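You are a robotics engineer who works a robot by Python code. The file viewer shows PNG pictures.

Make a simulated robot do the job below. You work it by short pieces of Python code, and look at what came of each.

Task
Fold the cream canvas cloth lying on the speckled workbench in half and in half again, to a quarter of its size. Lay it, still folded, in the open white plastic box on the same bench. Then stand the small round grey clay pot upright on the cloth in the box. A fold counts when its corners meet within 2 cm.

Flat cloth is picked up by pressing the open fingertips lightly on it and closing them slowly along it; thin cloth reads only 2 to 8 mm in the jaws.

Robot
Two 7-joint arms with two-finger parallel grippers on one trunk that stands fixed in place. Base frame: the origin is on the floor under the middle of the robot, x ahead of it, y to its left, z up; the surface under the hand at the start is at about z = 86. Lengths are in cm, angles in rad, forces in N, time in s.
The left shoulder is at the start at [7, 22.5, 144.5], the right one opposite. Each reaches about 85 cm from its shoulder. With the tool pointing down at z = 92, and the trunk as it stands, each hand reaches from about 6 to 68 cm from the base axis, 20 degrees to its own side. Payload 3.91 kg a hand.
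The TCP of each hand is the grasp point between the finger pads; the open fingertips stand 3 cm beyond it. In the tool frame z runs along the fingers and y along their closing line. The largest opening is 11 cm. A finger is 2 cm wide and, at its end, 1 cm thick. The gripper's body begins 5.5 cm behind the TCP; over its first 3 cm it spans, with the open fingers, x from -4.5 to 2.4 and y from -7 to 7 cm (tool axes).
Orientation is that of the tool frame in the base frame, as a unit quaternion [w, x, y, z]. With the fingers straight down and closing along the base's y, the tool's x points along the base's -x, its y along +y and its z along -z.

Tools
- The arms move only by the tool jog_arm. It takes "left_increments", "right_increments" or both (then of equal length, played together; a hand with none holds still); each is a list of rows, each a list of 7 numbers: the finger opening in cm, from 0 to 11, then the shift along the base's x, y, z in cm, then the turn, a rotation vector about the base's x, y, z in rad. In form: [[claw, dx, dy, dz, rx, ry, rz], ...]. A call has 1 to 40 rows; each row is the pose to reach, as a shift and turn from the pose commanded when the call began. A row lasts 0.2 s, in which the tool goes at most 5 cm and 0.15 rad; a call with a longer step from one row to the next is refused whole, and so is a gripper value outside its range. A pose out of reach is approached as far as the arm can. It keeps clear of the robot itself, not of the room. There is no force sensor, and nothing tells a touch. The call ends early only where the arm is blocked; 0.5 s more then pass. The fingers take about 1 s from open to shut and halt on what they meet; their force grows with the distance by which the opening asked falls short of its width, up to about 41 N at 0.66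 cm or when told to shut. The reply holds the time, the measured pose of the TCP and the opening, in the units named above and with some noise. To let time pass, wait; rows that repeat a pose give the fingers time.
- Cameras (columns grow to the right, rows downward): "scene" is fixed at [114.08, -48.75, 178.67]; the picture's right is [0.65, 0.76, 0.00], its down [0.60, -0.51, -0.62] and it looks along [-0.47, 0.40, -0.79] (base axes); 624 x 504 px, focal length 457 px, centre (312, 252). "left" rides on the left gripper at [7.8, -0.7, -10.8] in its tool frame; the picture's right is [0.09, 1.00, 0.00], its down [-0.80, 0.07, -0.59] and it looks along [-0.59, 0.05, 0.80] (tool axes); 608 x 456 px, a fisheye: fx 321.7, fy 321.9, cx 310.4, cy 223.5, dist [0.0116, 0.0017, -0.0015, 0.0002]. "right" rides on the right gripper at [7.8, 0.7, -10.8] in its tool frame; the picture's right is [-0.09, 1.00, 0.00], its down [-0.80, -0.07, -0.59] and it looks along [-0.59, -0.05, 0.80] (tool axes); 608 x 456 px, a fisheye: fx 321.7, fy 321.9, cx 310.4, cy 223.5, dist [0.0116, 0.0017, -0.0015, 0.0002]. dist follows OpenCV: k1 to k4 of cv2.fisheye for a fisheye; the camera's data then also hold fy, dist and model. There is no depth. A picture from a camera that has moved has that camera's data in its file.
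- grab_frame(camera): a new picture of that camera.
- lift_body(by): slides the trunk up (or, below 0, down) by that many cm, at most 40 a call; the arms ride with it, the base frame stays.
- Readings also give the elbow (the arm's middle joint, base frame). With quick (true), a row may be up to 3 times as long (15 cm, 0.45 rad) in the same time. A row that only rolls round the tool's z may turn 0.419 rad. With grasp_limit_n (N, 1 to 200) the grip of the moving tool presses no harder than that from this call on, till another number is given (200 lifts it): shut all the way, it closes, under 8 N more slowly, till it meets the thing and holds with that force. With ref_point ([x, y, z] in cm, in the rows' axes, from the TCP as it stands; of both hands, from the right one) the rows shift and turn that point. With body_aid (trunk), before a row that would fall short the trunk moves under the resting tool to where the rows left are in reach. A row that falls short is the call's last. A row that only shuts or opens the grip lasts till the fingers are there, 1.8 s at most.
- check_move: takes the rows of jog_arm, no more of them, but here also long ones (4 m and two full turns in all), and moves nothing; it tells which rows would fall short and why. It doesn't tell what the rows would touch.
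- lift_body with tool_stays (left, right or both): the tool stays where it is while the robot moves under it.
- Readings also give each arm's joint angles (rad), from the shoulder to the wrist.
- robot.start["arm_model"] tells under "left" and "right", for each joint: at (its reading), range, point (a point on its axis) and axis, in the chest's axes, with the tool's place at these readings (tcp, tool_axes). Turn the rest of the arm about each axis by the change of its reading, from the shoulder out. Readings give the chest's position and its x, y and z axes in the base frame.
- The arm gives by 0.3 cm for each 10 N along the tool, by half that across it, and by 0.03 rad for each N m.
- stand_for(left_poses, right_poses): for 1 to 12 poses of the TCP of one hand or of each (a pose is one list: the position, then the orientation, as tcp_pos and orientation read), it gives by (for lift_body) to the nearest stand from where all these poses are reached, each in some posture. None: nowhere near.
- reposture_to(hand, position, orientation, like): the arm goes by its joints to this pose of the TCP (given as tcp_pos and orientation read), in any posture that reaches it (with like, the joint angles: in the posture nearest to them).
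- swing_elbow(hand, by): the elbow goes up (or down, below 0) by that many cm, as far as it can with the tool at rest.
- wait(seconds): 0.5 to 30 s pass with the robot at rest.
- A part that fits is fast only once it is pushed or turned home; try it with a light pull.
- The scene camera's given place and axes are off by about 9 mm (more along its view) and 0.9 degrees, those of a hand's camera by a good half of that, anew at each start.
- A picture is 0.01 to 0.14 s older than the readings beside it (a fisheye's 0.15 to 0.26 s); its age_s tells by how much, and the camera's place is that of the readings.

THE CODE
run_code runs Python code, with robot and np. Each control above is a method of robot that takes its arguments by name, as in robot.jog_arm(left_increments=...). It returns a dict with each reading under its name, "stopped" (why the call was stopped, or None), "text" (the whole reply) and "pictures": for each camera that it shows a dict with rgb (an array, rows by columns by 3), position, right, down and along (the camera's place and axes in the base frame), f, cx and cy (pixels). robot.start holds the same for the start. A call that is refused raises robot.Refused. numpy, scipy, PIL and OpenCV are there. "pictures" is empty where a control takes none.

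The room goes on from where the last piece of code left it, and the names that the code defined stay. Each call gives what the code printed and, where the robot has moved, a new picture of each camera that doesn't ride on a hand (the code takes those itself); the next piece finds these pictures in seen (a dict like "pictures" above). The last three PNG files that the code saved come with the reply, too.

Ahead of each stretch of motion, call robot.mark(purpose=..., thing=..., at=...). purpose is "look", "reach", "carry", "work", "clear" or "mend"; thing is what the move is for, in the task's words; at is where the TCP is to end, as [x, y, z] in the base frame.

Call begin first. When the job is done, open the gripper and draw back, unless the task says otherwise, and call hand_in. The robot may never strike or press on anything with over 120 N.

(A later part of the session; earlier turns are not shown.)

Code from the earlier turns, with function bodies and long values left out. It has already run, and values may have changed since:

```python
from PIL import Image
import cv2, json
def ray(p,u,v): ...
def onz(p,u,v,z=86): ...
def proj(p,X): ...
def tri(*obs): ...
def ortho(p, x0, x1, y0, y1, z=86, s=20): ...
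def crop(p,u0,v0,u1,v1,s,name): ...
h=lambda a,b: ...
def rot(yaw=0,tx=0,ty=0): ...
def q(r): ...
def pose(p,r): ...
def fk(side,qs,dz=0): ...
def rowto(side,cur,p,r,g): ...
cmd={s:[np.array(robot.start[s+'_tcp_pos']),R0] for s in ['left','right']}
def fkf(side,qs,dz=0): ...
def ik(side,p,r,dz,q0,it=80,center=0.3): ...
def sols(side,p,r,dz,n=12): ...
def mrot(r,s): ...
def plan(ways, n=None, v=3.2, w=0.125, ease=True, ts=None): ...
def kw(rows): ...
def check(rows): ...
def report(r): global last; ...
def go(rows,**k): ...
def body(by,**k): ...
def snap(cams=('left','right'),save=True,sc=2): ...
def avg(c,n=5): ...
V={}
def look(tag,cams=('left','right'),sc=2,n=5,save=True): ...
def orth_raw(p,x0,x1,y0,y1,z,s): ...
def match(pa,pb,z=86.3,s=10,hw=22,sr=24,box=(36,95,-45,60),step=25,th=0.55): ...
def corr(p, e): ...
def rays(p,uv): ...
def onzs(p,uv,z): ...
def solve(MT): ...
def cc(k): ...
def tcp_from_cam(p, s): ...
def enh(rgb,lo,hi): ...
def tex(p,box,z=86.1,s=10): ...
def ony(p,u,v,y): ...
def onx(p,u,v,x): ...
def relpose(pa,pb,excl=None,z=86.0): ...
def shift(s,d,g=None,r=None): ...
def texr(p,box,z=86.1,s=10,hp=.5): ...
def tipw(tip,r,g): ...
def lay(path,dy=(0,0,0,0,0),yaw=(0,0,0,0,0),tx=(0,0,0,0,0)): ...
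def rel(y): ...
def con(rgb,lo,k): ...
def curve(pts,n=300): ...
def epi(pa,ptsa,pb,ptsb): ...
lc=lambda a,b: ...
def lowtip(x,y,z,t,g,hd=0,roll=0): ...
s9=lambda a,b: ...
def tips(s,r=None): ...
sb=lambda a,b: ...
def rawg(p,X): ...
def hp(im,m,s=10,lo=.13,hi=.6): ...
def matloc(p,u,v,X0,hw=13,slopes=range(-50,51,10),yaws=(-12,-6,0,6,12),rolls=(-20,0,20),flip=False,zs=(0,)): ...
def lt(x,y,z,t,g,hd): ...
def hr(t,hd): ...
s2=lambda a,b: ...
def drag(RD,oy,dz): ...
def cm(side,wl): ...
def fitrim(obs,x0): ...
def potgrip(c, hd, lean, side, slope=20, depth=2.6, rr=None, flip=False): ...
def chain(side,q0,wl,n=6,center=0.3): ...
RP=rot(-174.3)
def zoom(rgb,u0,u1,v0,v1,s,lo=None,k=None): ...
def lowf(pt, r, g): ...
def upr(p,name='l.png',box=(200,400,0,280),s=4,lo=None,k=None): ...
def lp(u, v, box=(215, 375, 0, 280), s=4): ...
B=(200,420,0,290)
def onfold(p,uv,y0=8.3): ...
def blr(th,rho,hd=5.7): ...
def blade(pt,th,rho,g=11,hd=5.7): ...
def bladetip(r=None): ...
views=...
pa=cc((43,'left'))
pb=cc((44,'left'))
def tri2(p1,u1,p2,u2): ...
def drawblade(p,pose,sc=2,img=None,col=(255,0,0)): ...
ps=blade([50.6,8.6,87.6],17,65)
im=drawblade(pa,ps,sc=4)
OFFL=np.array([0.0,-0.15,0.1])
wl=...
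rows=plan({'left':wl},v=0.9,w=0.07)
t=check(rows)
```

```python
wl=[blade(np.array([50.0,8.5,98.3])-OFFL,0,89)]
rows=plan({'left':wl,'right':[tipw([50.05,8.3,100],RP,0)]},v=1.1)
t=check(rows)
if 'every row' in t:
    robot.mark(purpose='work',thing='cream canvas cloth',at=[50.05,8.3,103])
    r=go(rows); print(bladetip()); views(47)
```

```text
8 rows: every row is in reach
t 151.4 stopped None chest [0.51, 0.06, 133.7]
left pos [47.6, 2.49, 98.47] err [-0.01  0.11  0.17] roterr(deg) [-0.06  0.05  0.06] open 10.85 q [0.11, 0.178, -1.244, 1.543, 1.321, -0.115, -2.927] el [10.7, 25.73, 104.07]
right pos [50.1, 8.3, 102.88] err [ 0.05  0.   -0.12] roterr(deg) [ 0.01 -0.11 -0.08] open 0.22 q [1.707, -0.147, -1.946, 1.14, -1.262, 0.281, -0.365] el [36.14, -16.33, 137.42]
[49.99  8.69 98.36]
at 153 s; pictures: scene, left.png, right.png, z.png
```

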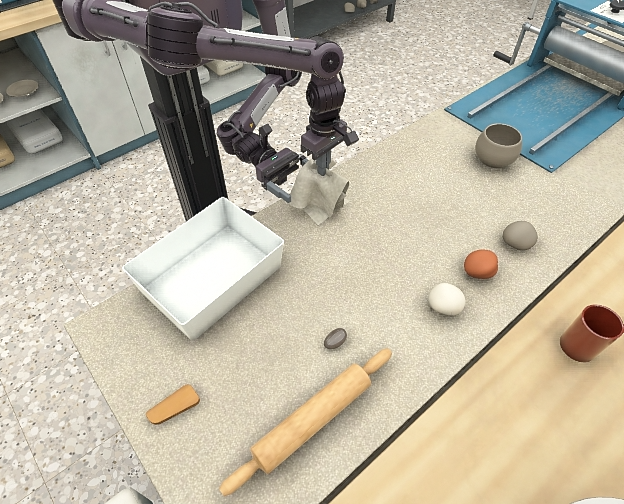

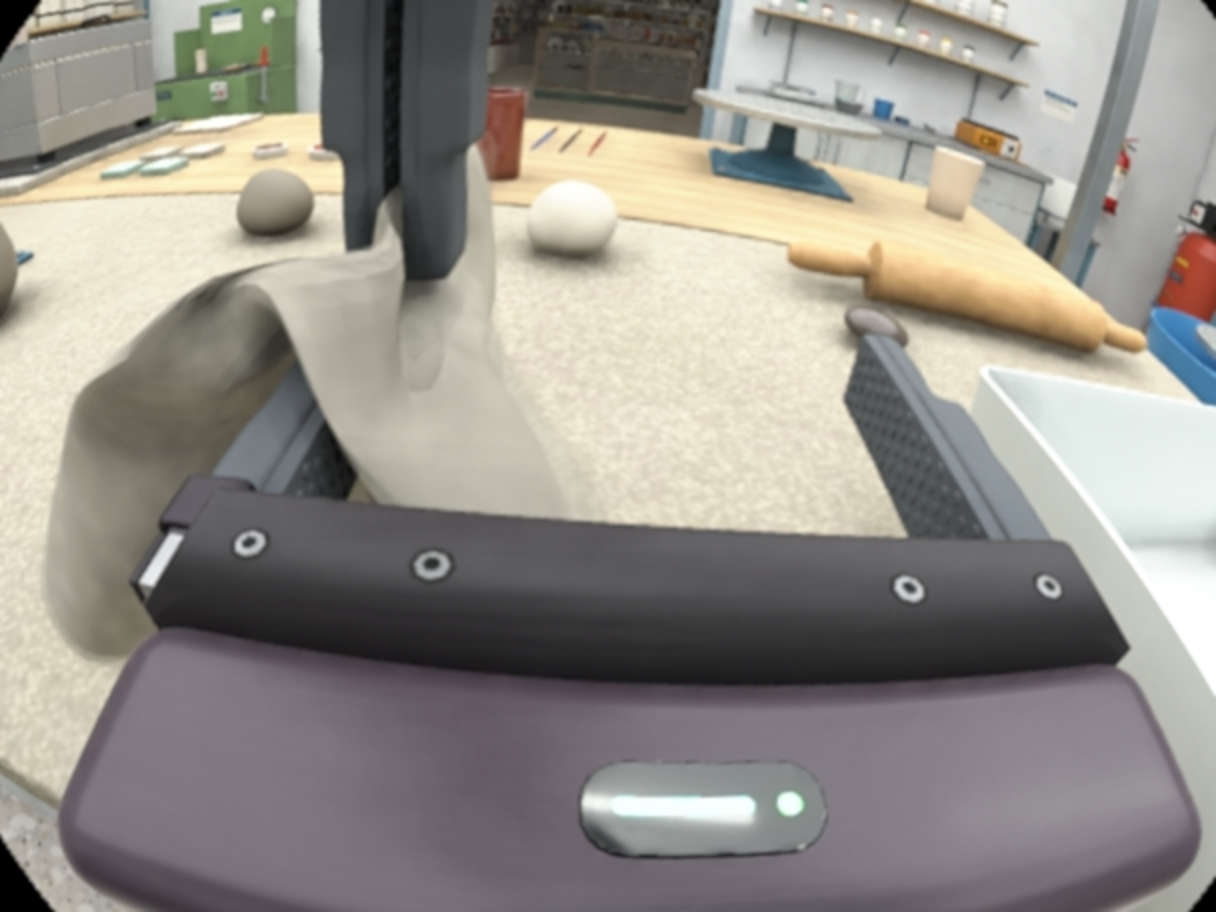

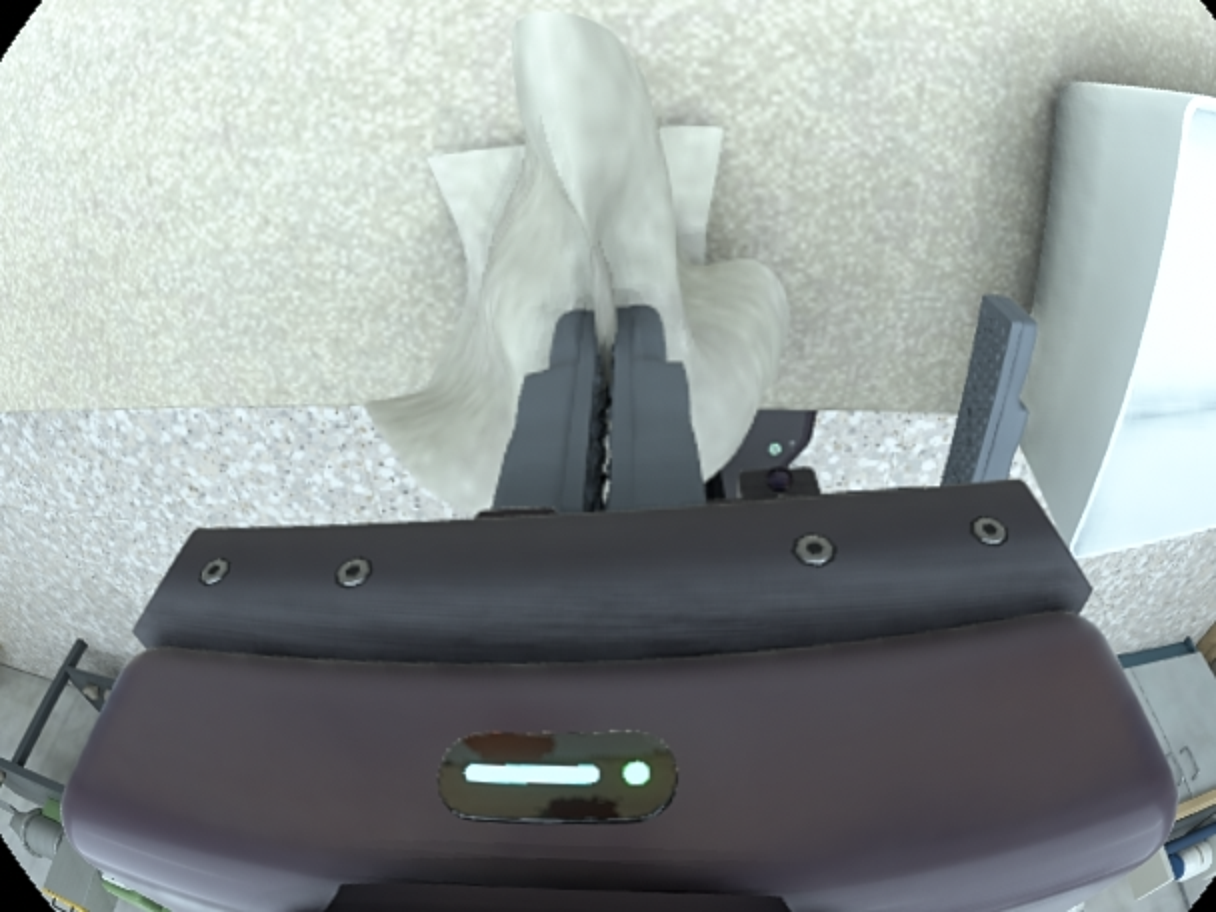

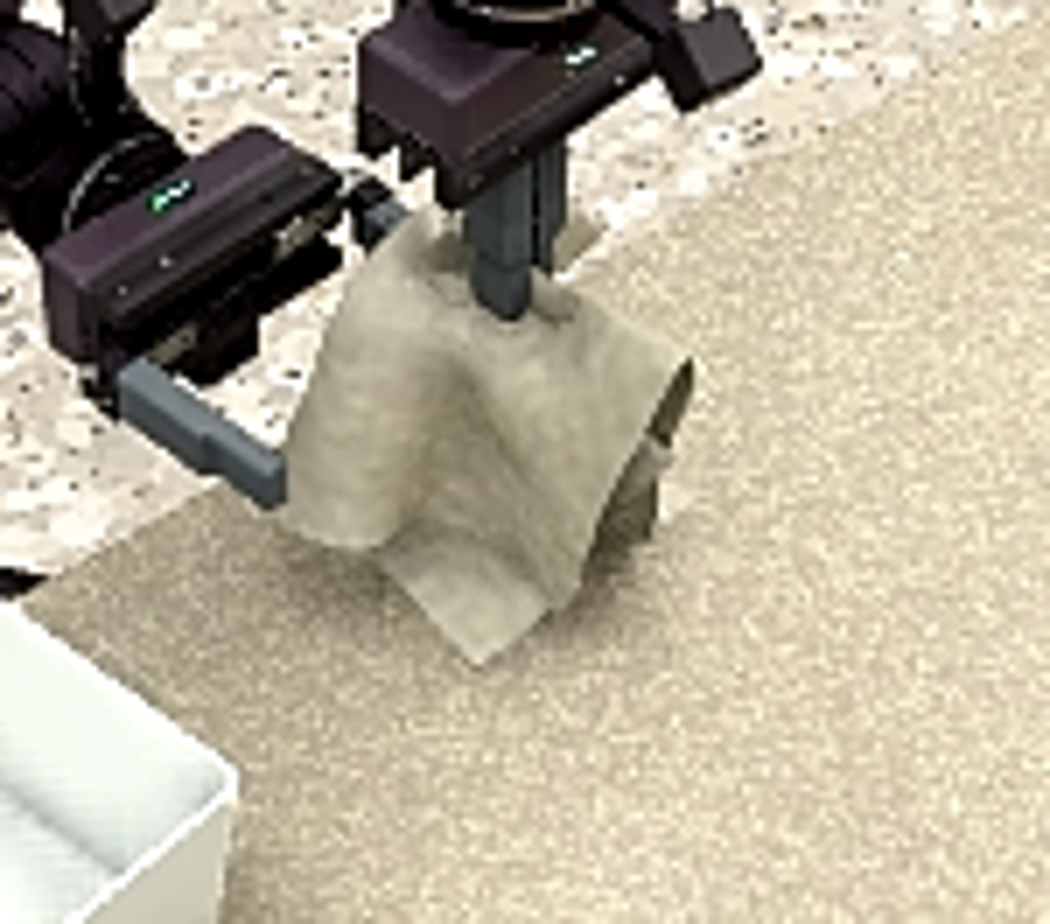

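```python
wl=[blade(np.array([50.0,8.4,103.5])-OFFL,0,83)]
rows=plan({'left':wl,'right':[tipw([50.05,8.3,105.2],RP,0)]},v=1.2)
t=check(rows)
def views(tag,box=(250,400,120,252),s=7):
    look(tag,('left','right'))
    V[tag,'scene']=avg('scene',12)
    zoom(V[tag,'scene']['rgb'],*box,s,40,1.25).save('z.png')
if 'every row' in t:
    r=go(rows); print(bladetip()); views(48)
```

```text
7 rows: every row is in reach
t 154.7 stopped None chest [0.63, 0.16, 134.01]
left pos [47.65, 2.37, 104.37] err [0.04 0.04 0.24] roterr(deg) [-0.07  0.2   0.22] open 10.85 q [0.089, 0.183, -1.194, 1.742, 1.3, -0.152, -3.009] el [10.45, 25.97, 104.46]
right pos [50.14, 8.37, 108.06] err [ 0.09  0.07 -0.14] roterr(deg) [ 0.    0.   -0.08] open 0.22 q [1.854, -0.145, -1.977, 1.199, -1.25, 0.417, -0.316] el [35.37, -16.11, 141.64]
[ 50.03   8.53 103.63]
at 156 s; pictures: scene, left.png, right.png, z.png
```

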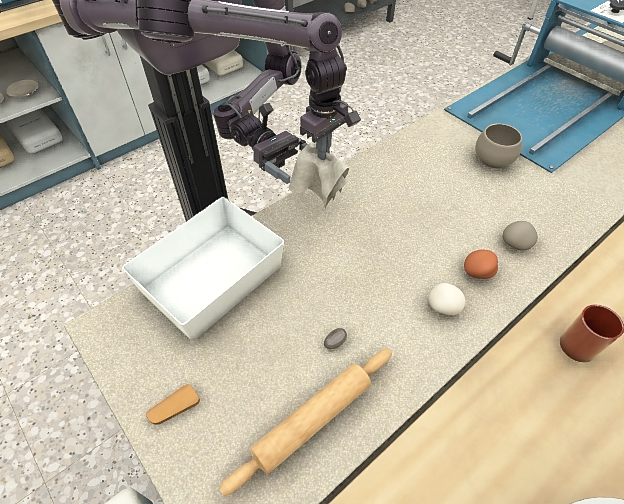

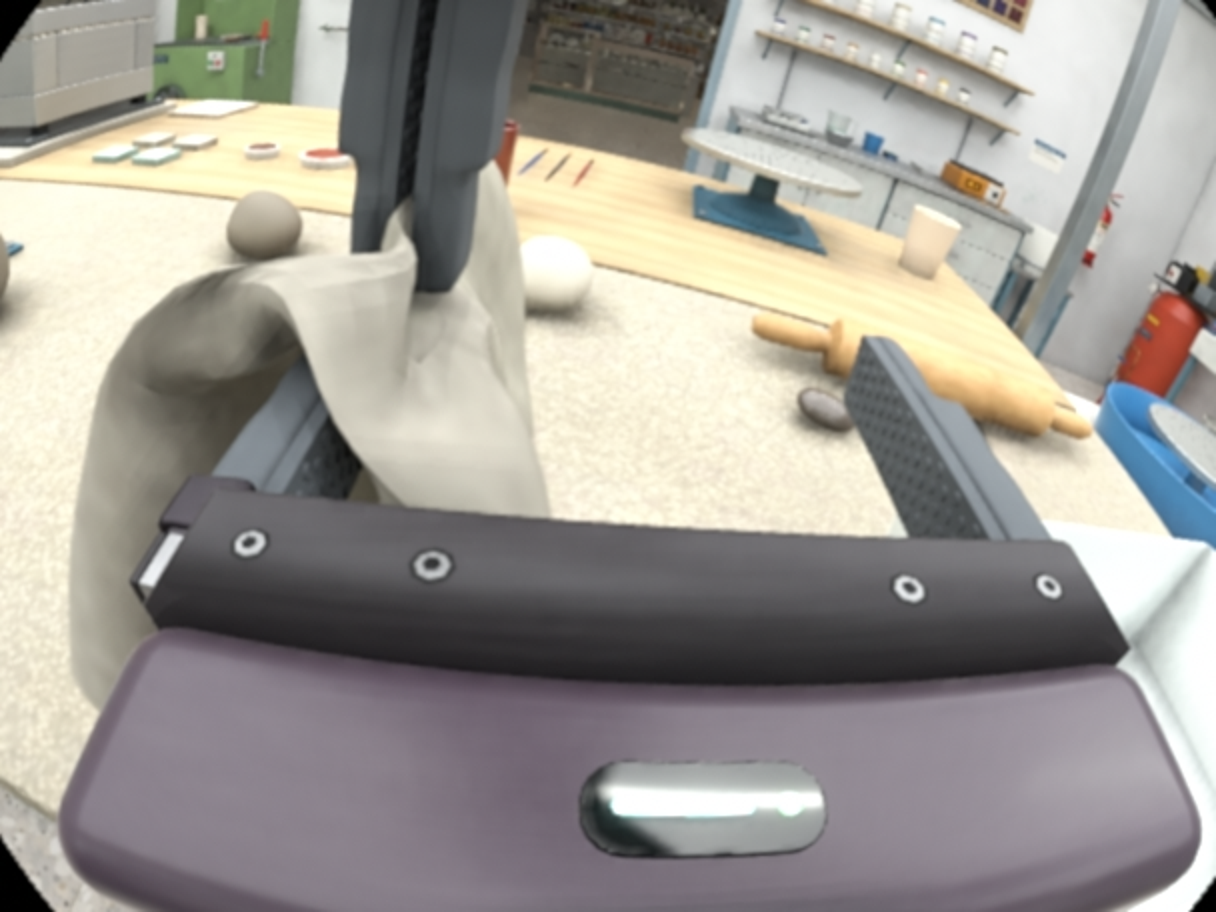

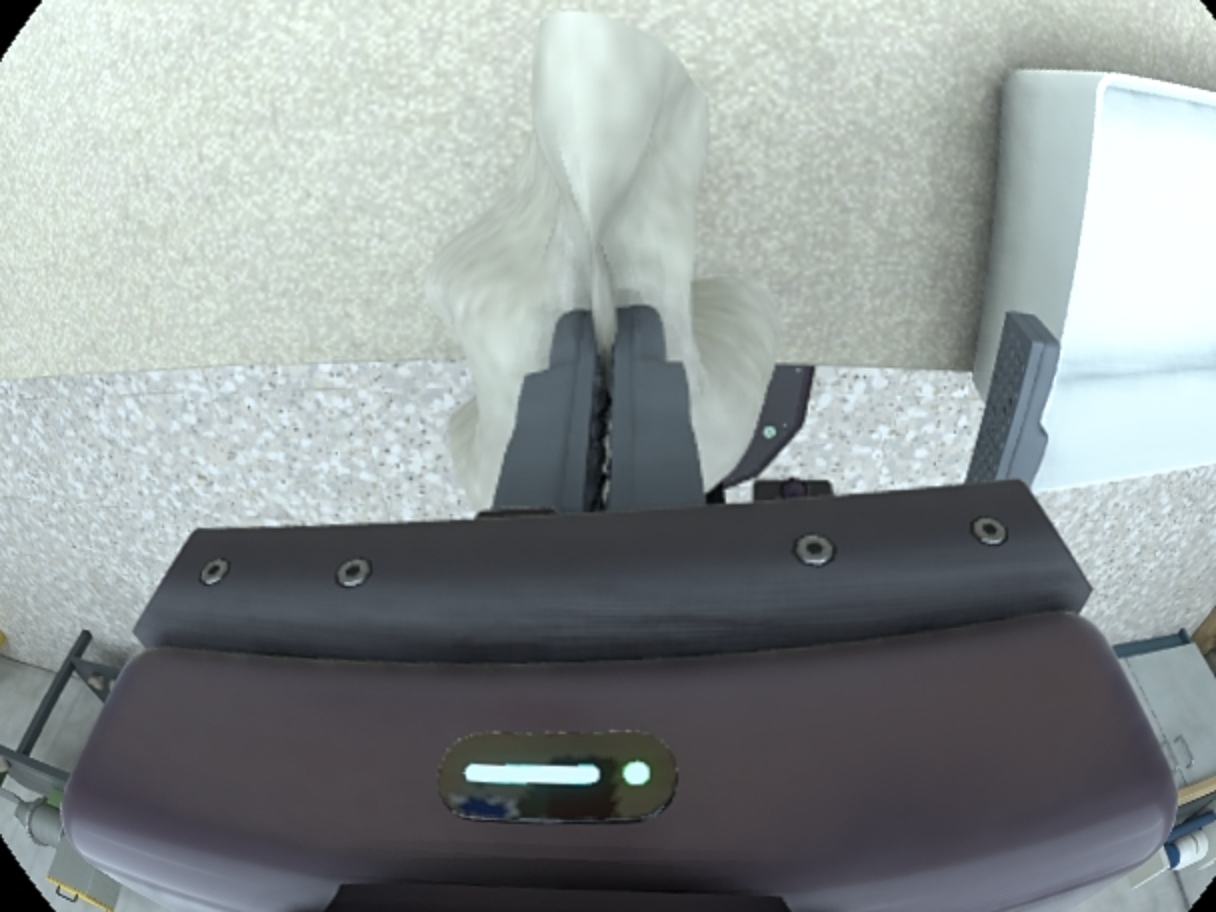

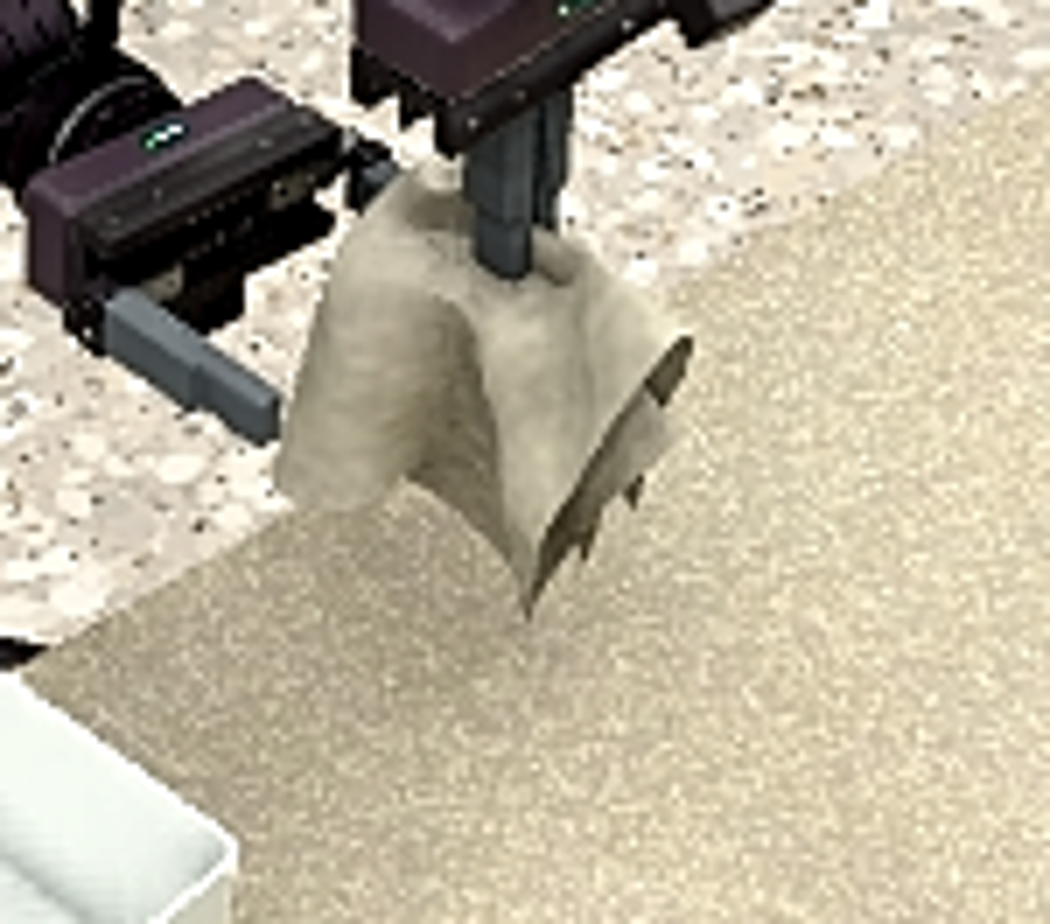

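```python
robot.mark(purpose='work',thing='cream canvas cloth',at=[50.05,8.45,108])
rl=[];rr=[]
for k,(g,th) in enumerate(zip((0,0.7,1.3,2,2.8,3.6,4.4,5.2),(-1.5,-3,-4,-5,-5,-5,-5,-5))):
    rl.append(rowto('left',cmd['left'],*blade(np.array([50.1,8.35,103.5])-OFFL,th,83)))
    rr.append(rowto('right',cmd['right'],*tipw([50.05,8.4,105.1],RP,g)))
rows={'left':np.array(rl,float),'right':np.array(rr,float)}
t=check(rows)
if 'every row' in t:
    r=go(rows); print(bladetip()); views(49)
```

```text
8 rows: every row is in reach
t 157.7 stopped None chest [0.65, 0.13, 134.01]
left pos [47.59, 2.32, 104.02] err [-0.06  0.05  0.15] roterr(deg) [-0.24 -0.02  0.13] open 10.85 q [0.096, 0.178, -1.208, 1.669, 1.311, -0.049, -2.943] el [10.63, 25.97, 104.58]
right pos [50.2, 8.41, 107.94] err [ 0.15  0.01 -0.16] roterr(deg) [-0.01  0.23  0.03] open 5.22 q [1.85, -0.15, -1.979, 1.187, -1.25, 0.422, -0.321] el [35.48, -16.21, 141.46]
[ 50.03   8.48 103.54]
at 159 s; pictures: scene, left.png, right.png, z.png
```

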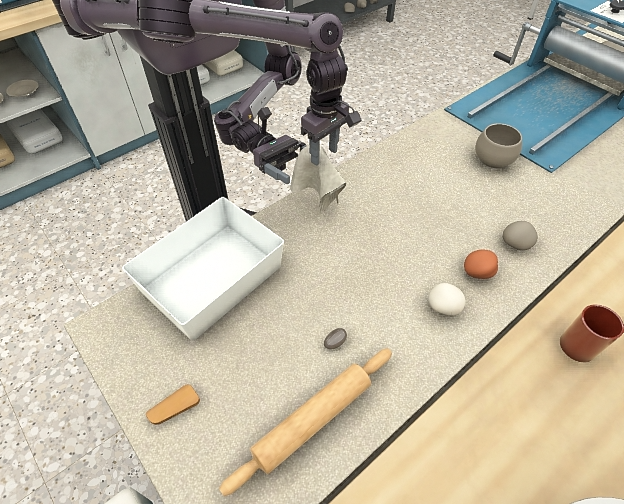

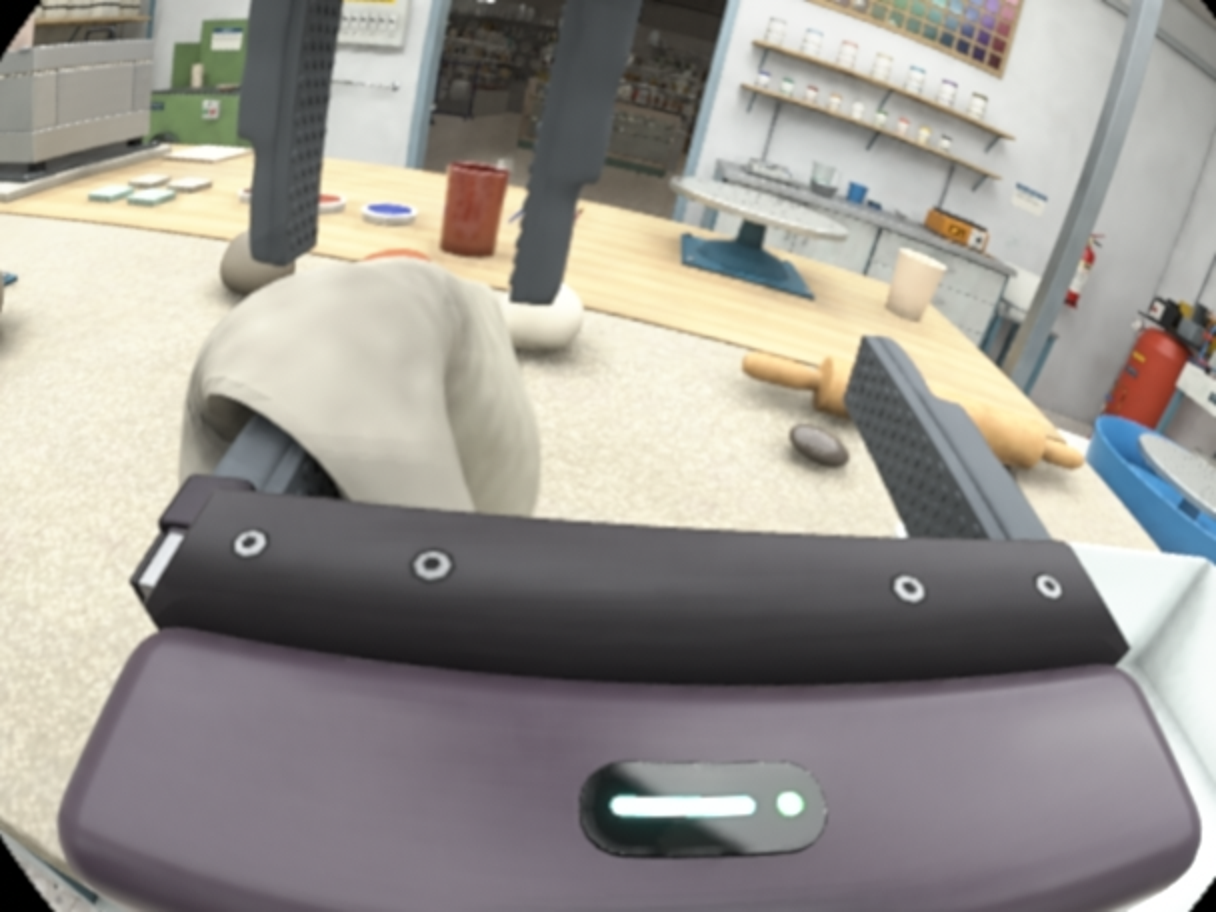

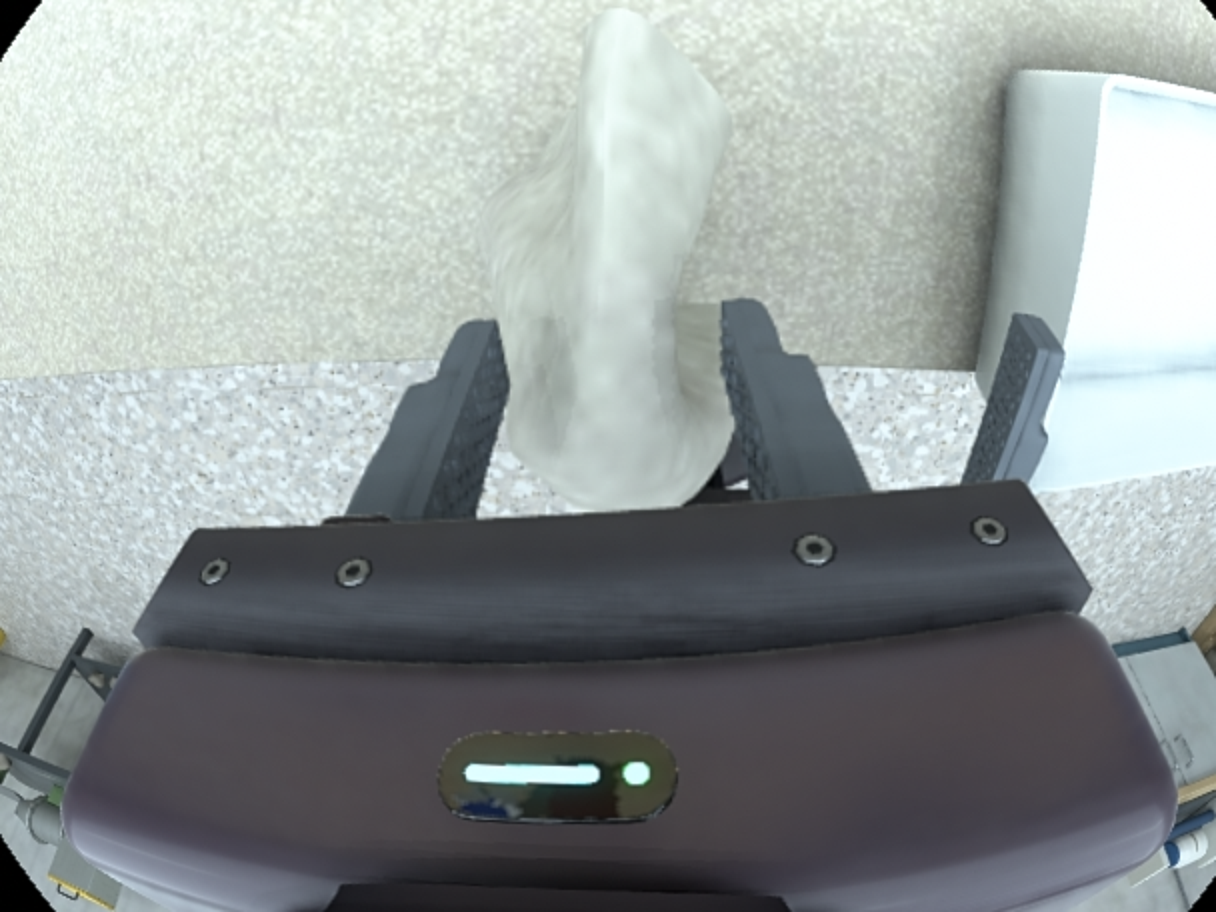

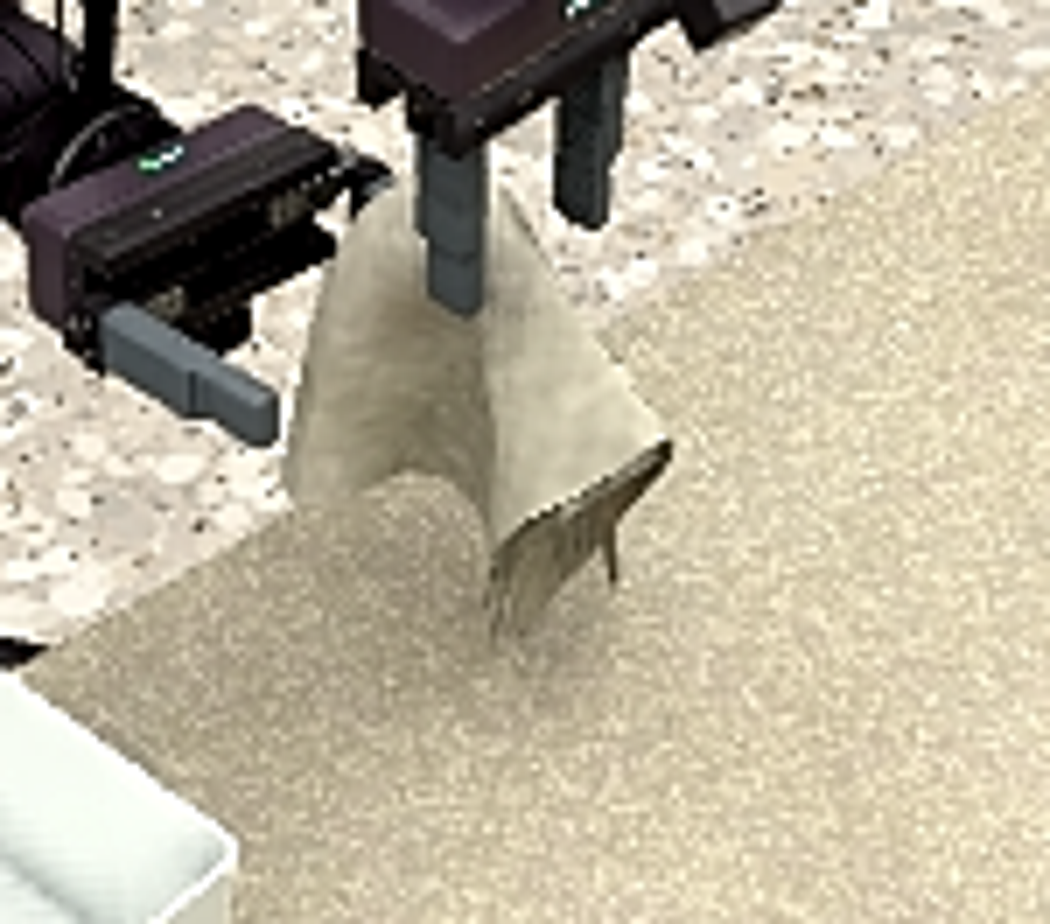

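```python
def zs(u,v,box=(250,400,120,252),s=7): return (box[0]+u/s-.5,box[2]+v/s-.5)
S=cc((49,'scene')); PR=cc((49,'right')); PL=cc((49,'left'))
print('M',tri2(S,zs(668,442),PR,h(620,10)))
print('R flute',tri2(S,zs(520,528),PR,h(727,118)))
for uv in [(668,442),(610,355),(550,268),(520,215),(495,637),(613,582)]:
    print(uv,onfold(S,zs(*uv),8.45))
for uv in [(420,262),(330,265),(205,385)]: print(uv,onfold(PL,h(*uv),8.45))
zoom(V[49,'scene']['rgb'],305,355,172,220,20,40,1.3).save('z.png')
```

```text
M (array([ 58.13,   8.1 , 102.4 ]), 0.23)
R flute (array([54.79,  4.65, 97.97]), 0.04)
(668, 442) [ 57.26   9.17 101.12]
(610, 355) [ 54.43   8.89 103.32]
(550, 268) [ 51.55   8.6  105.45]
(520, 215) [ 50.1    8.45 106.91]
(495, 637) [49.38  8.38 85.46]
(613, 582) [55.2   8.96 92.74]
(420, 262) [ 52.56   8.7  104.55]
(330, 265) [ 45.95   8.04 106.42]
(205, 385) [ 41.81   7.63 106.19]
at 159 s; pictures: z.png
```

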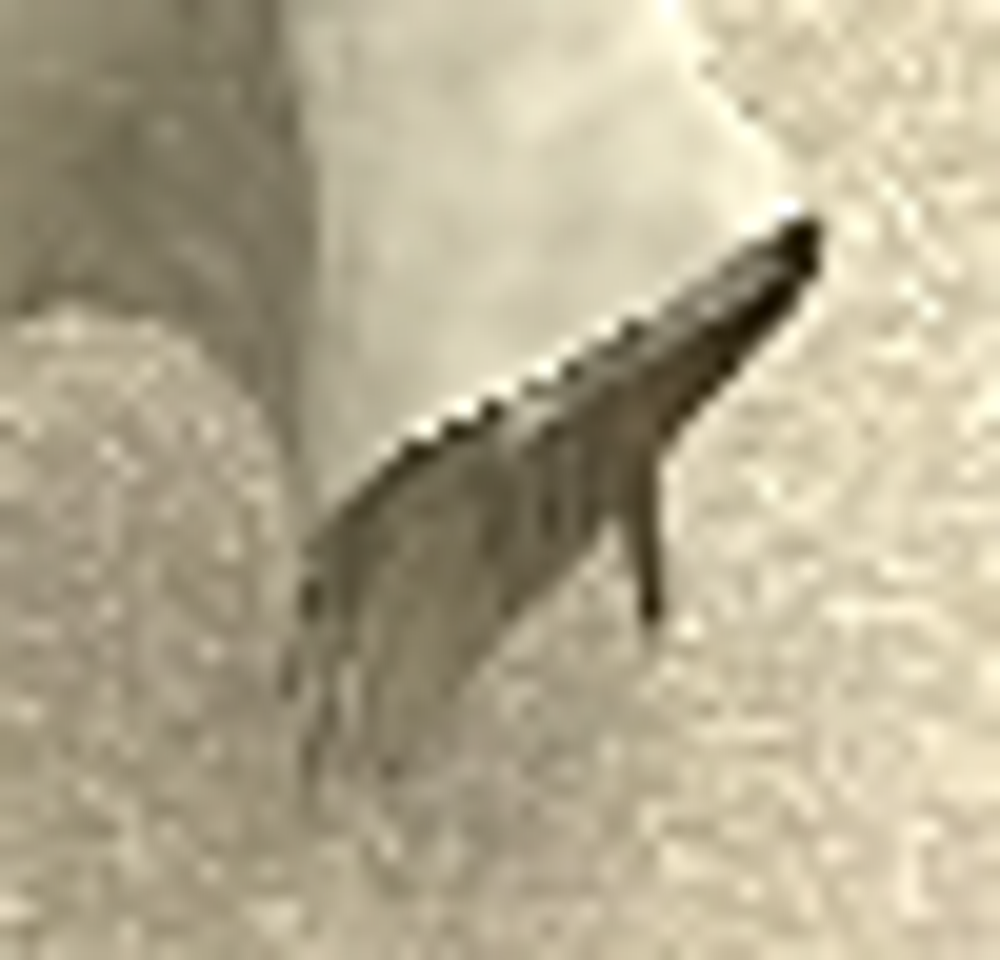

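```python
RQ=rot(-177)
wl=[tipw([51.2,8.45,104],rot(-175.5),5.2),tipw([51.45,8.47,102.0],RQ,4.6)]
rows=plan({'right':wl},v=1.0)
t=check(rows)
if 'every row' in t:
    robot.mark(purpose='reach',thing='cream canvas cloth',at=[51.45,8.47,105])
    r=go(rows); print(bladetip(),tips('right')); views(50)
```

```text
6 rows: every row is in reach
t 161.0 stopped None chest [0.66, 0.16, 134.01]
left pos [47.59, 2.35, 104.0] err [-0.06  0.08  0.13] roterr(deg) [-0.24 -0.02  0.13] open 10.85 q [0.096, 0.178, -1.208, 1.669, 1.311, -0.049, -2.943] el [10.63, 25.97, 104.58]
right pos [51.39, 8.62, 105.0] err [-0.06  0.15  0.  ] roterr(deg) [-0.12  0.11  0.09] open 5.01 q [1.784, -0.188, -2.023, 1.094, -1.22, 0.405, -0.318] el [35.59, -14.99, 139.4]
[ 50.03   8.51 103.52] [array([ 51.25,  11.12, 102.  ]), array([ 51.52,   6.11, 102.  ])]
at 161 s; pictures: scene, left.png, right.png, z.png
```

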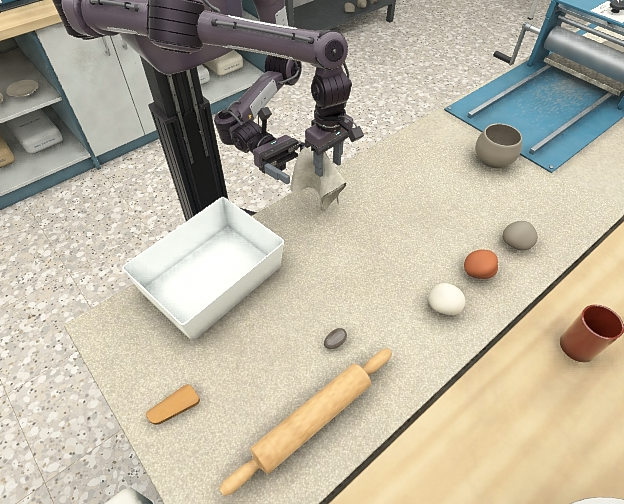

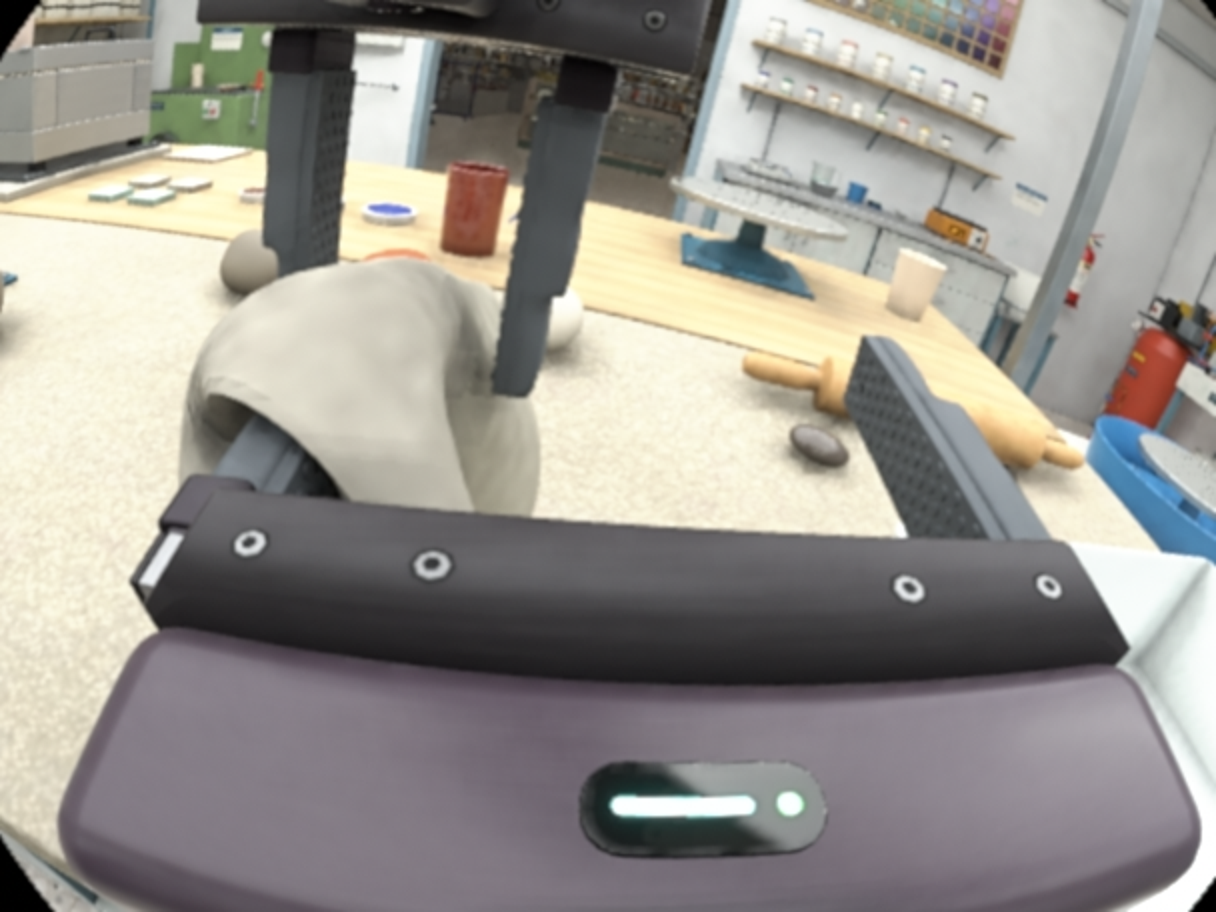

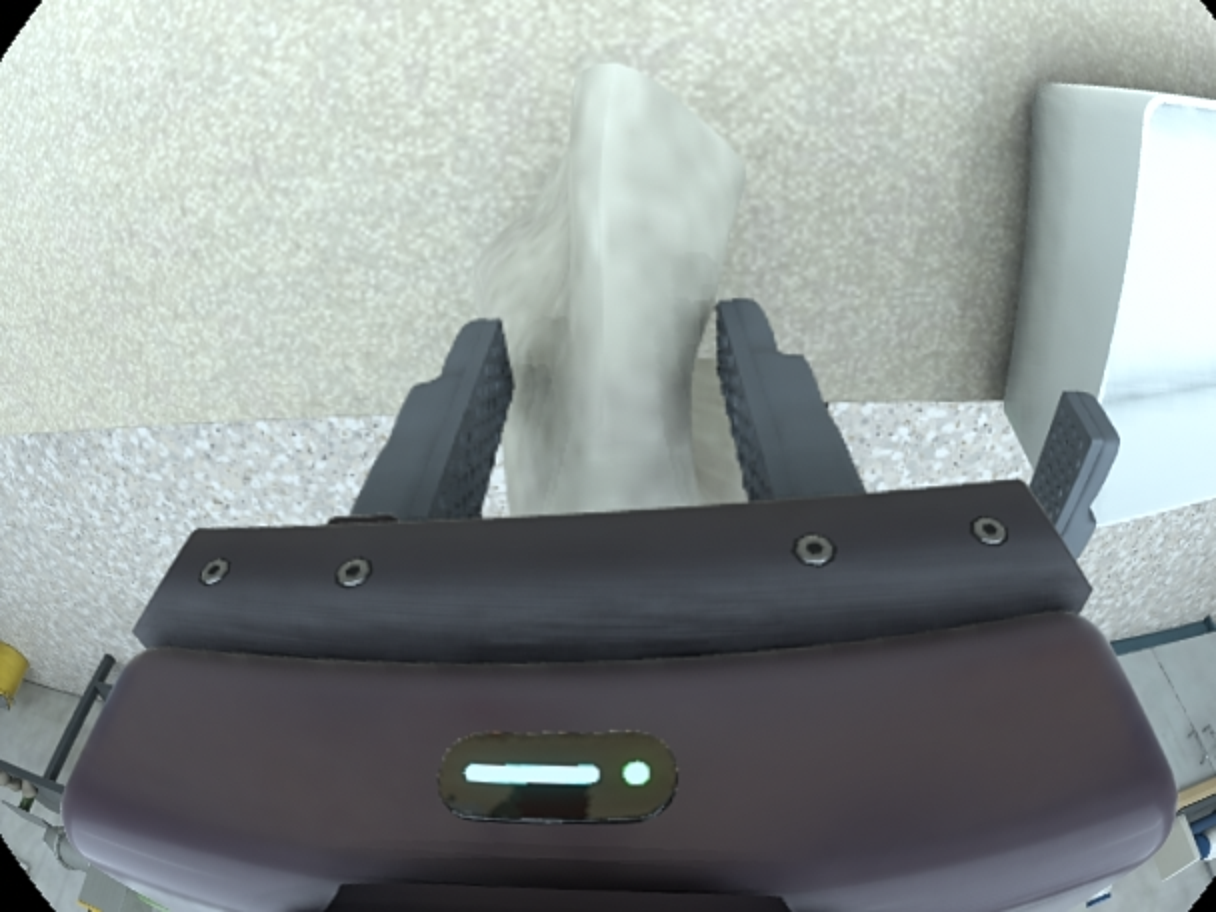

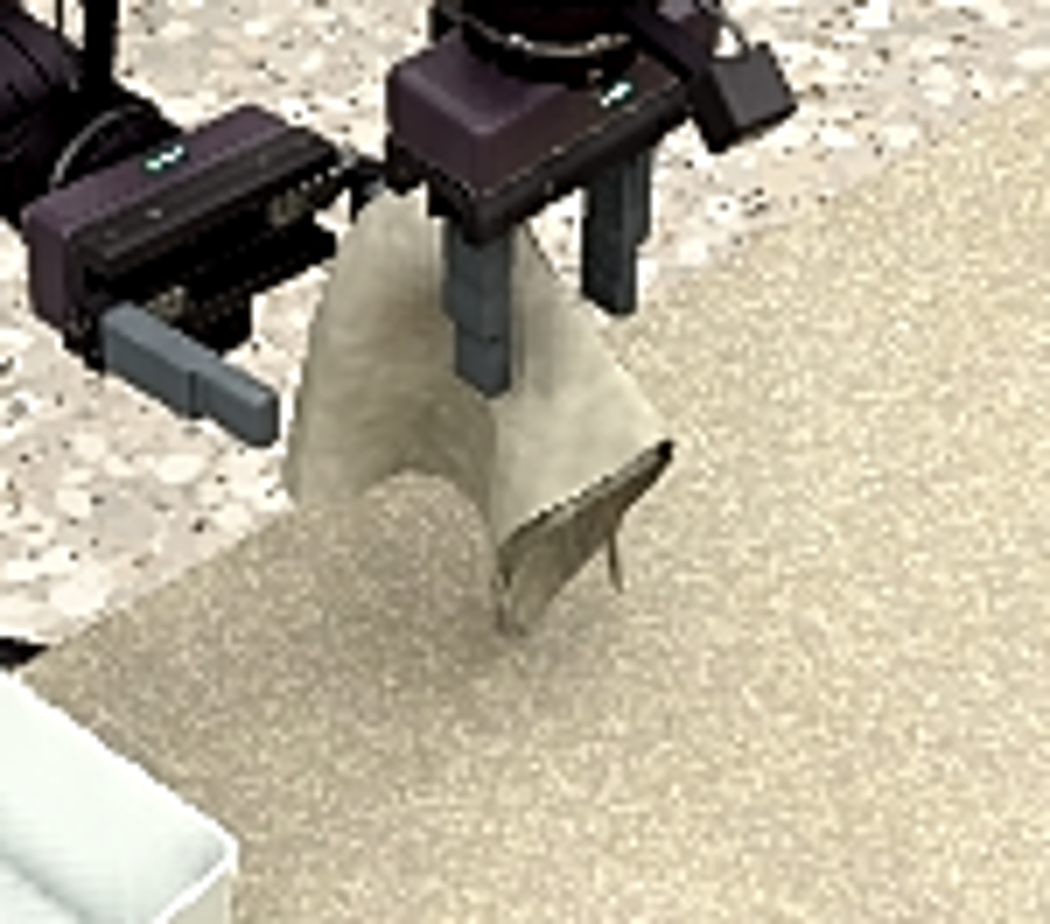

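```python
robot.mark(purpose='work',thing='cream canvas cloth',at=[51.5,8.3,105])
rr=[rowto('right',cmd['right'],*tipw([51.5,8.22,102.0],RQ,g)) for g in (4.0,3.3,2.6,2.0,1.4,0.8,0.2,0,0)]
r=go({'right':np.array(rr,float)}); print(bladetip(),tips('right')); views(51)
```

```text
t 173.5 stopped None chest [0.66, 0.14, 134.01]
left pos [47.59, 2.33, 103.85] err [-0.06  0.06 -0.02] roterr(deg) [-0.34  0.15  0.35] open 10.85 q [0.094, 0.175, -1.208, 1.667, 1.316, -0.049, -2.943] el [10.58, 26.13, 104.62]
right pos [51.57, 8.2, 105.06] err [ 0.07 -0.02  0.06] roterr(deg) [-0.11 -0.35 -0.02] open 0.81 q [1.785, -0.175, -2.019, 1.112, -1.218, 0.393, -0.312] el [35.72, -15.42, 139.35]
[ 50.     8.5  103.35] [array([ 51.57,   8.6 , 102.06]), array([ 51.61,   7.79, 102.06])]
at 174 s; pictures: scene, left.png, right.png, z.png
```

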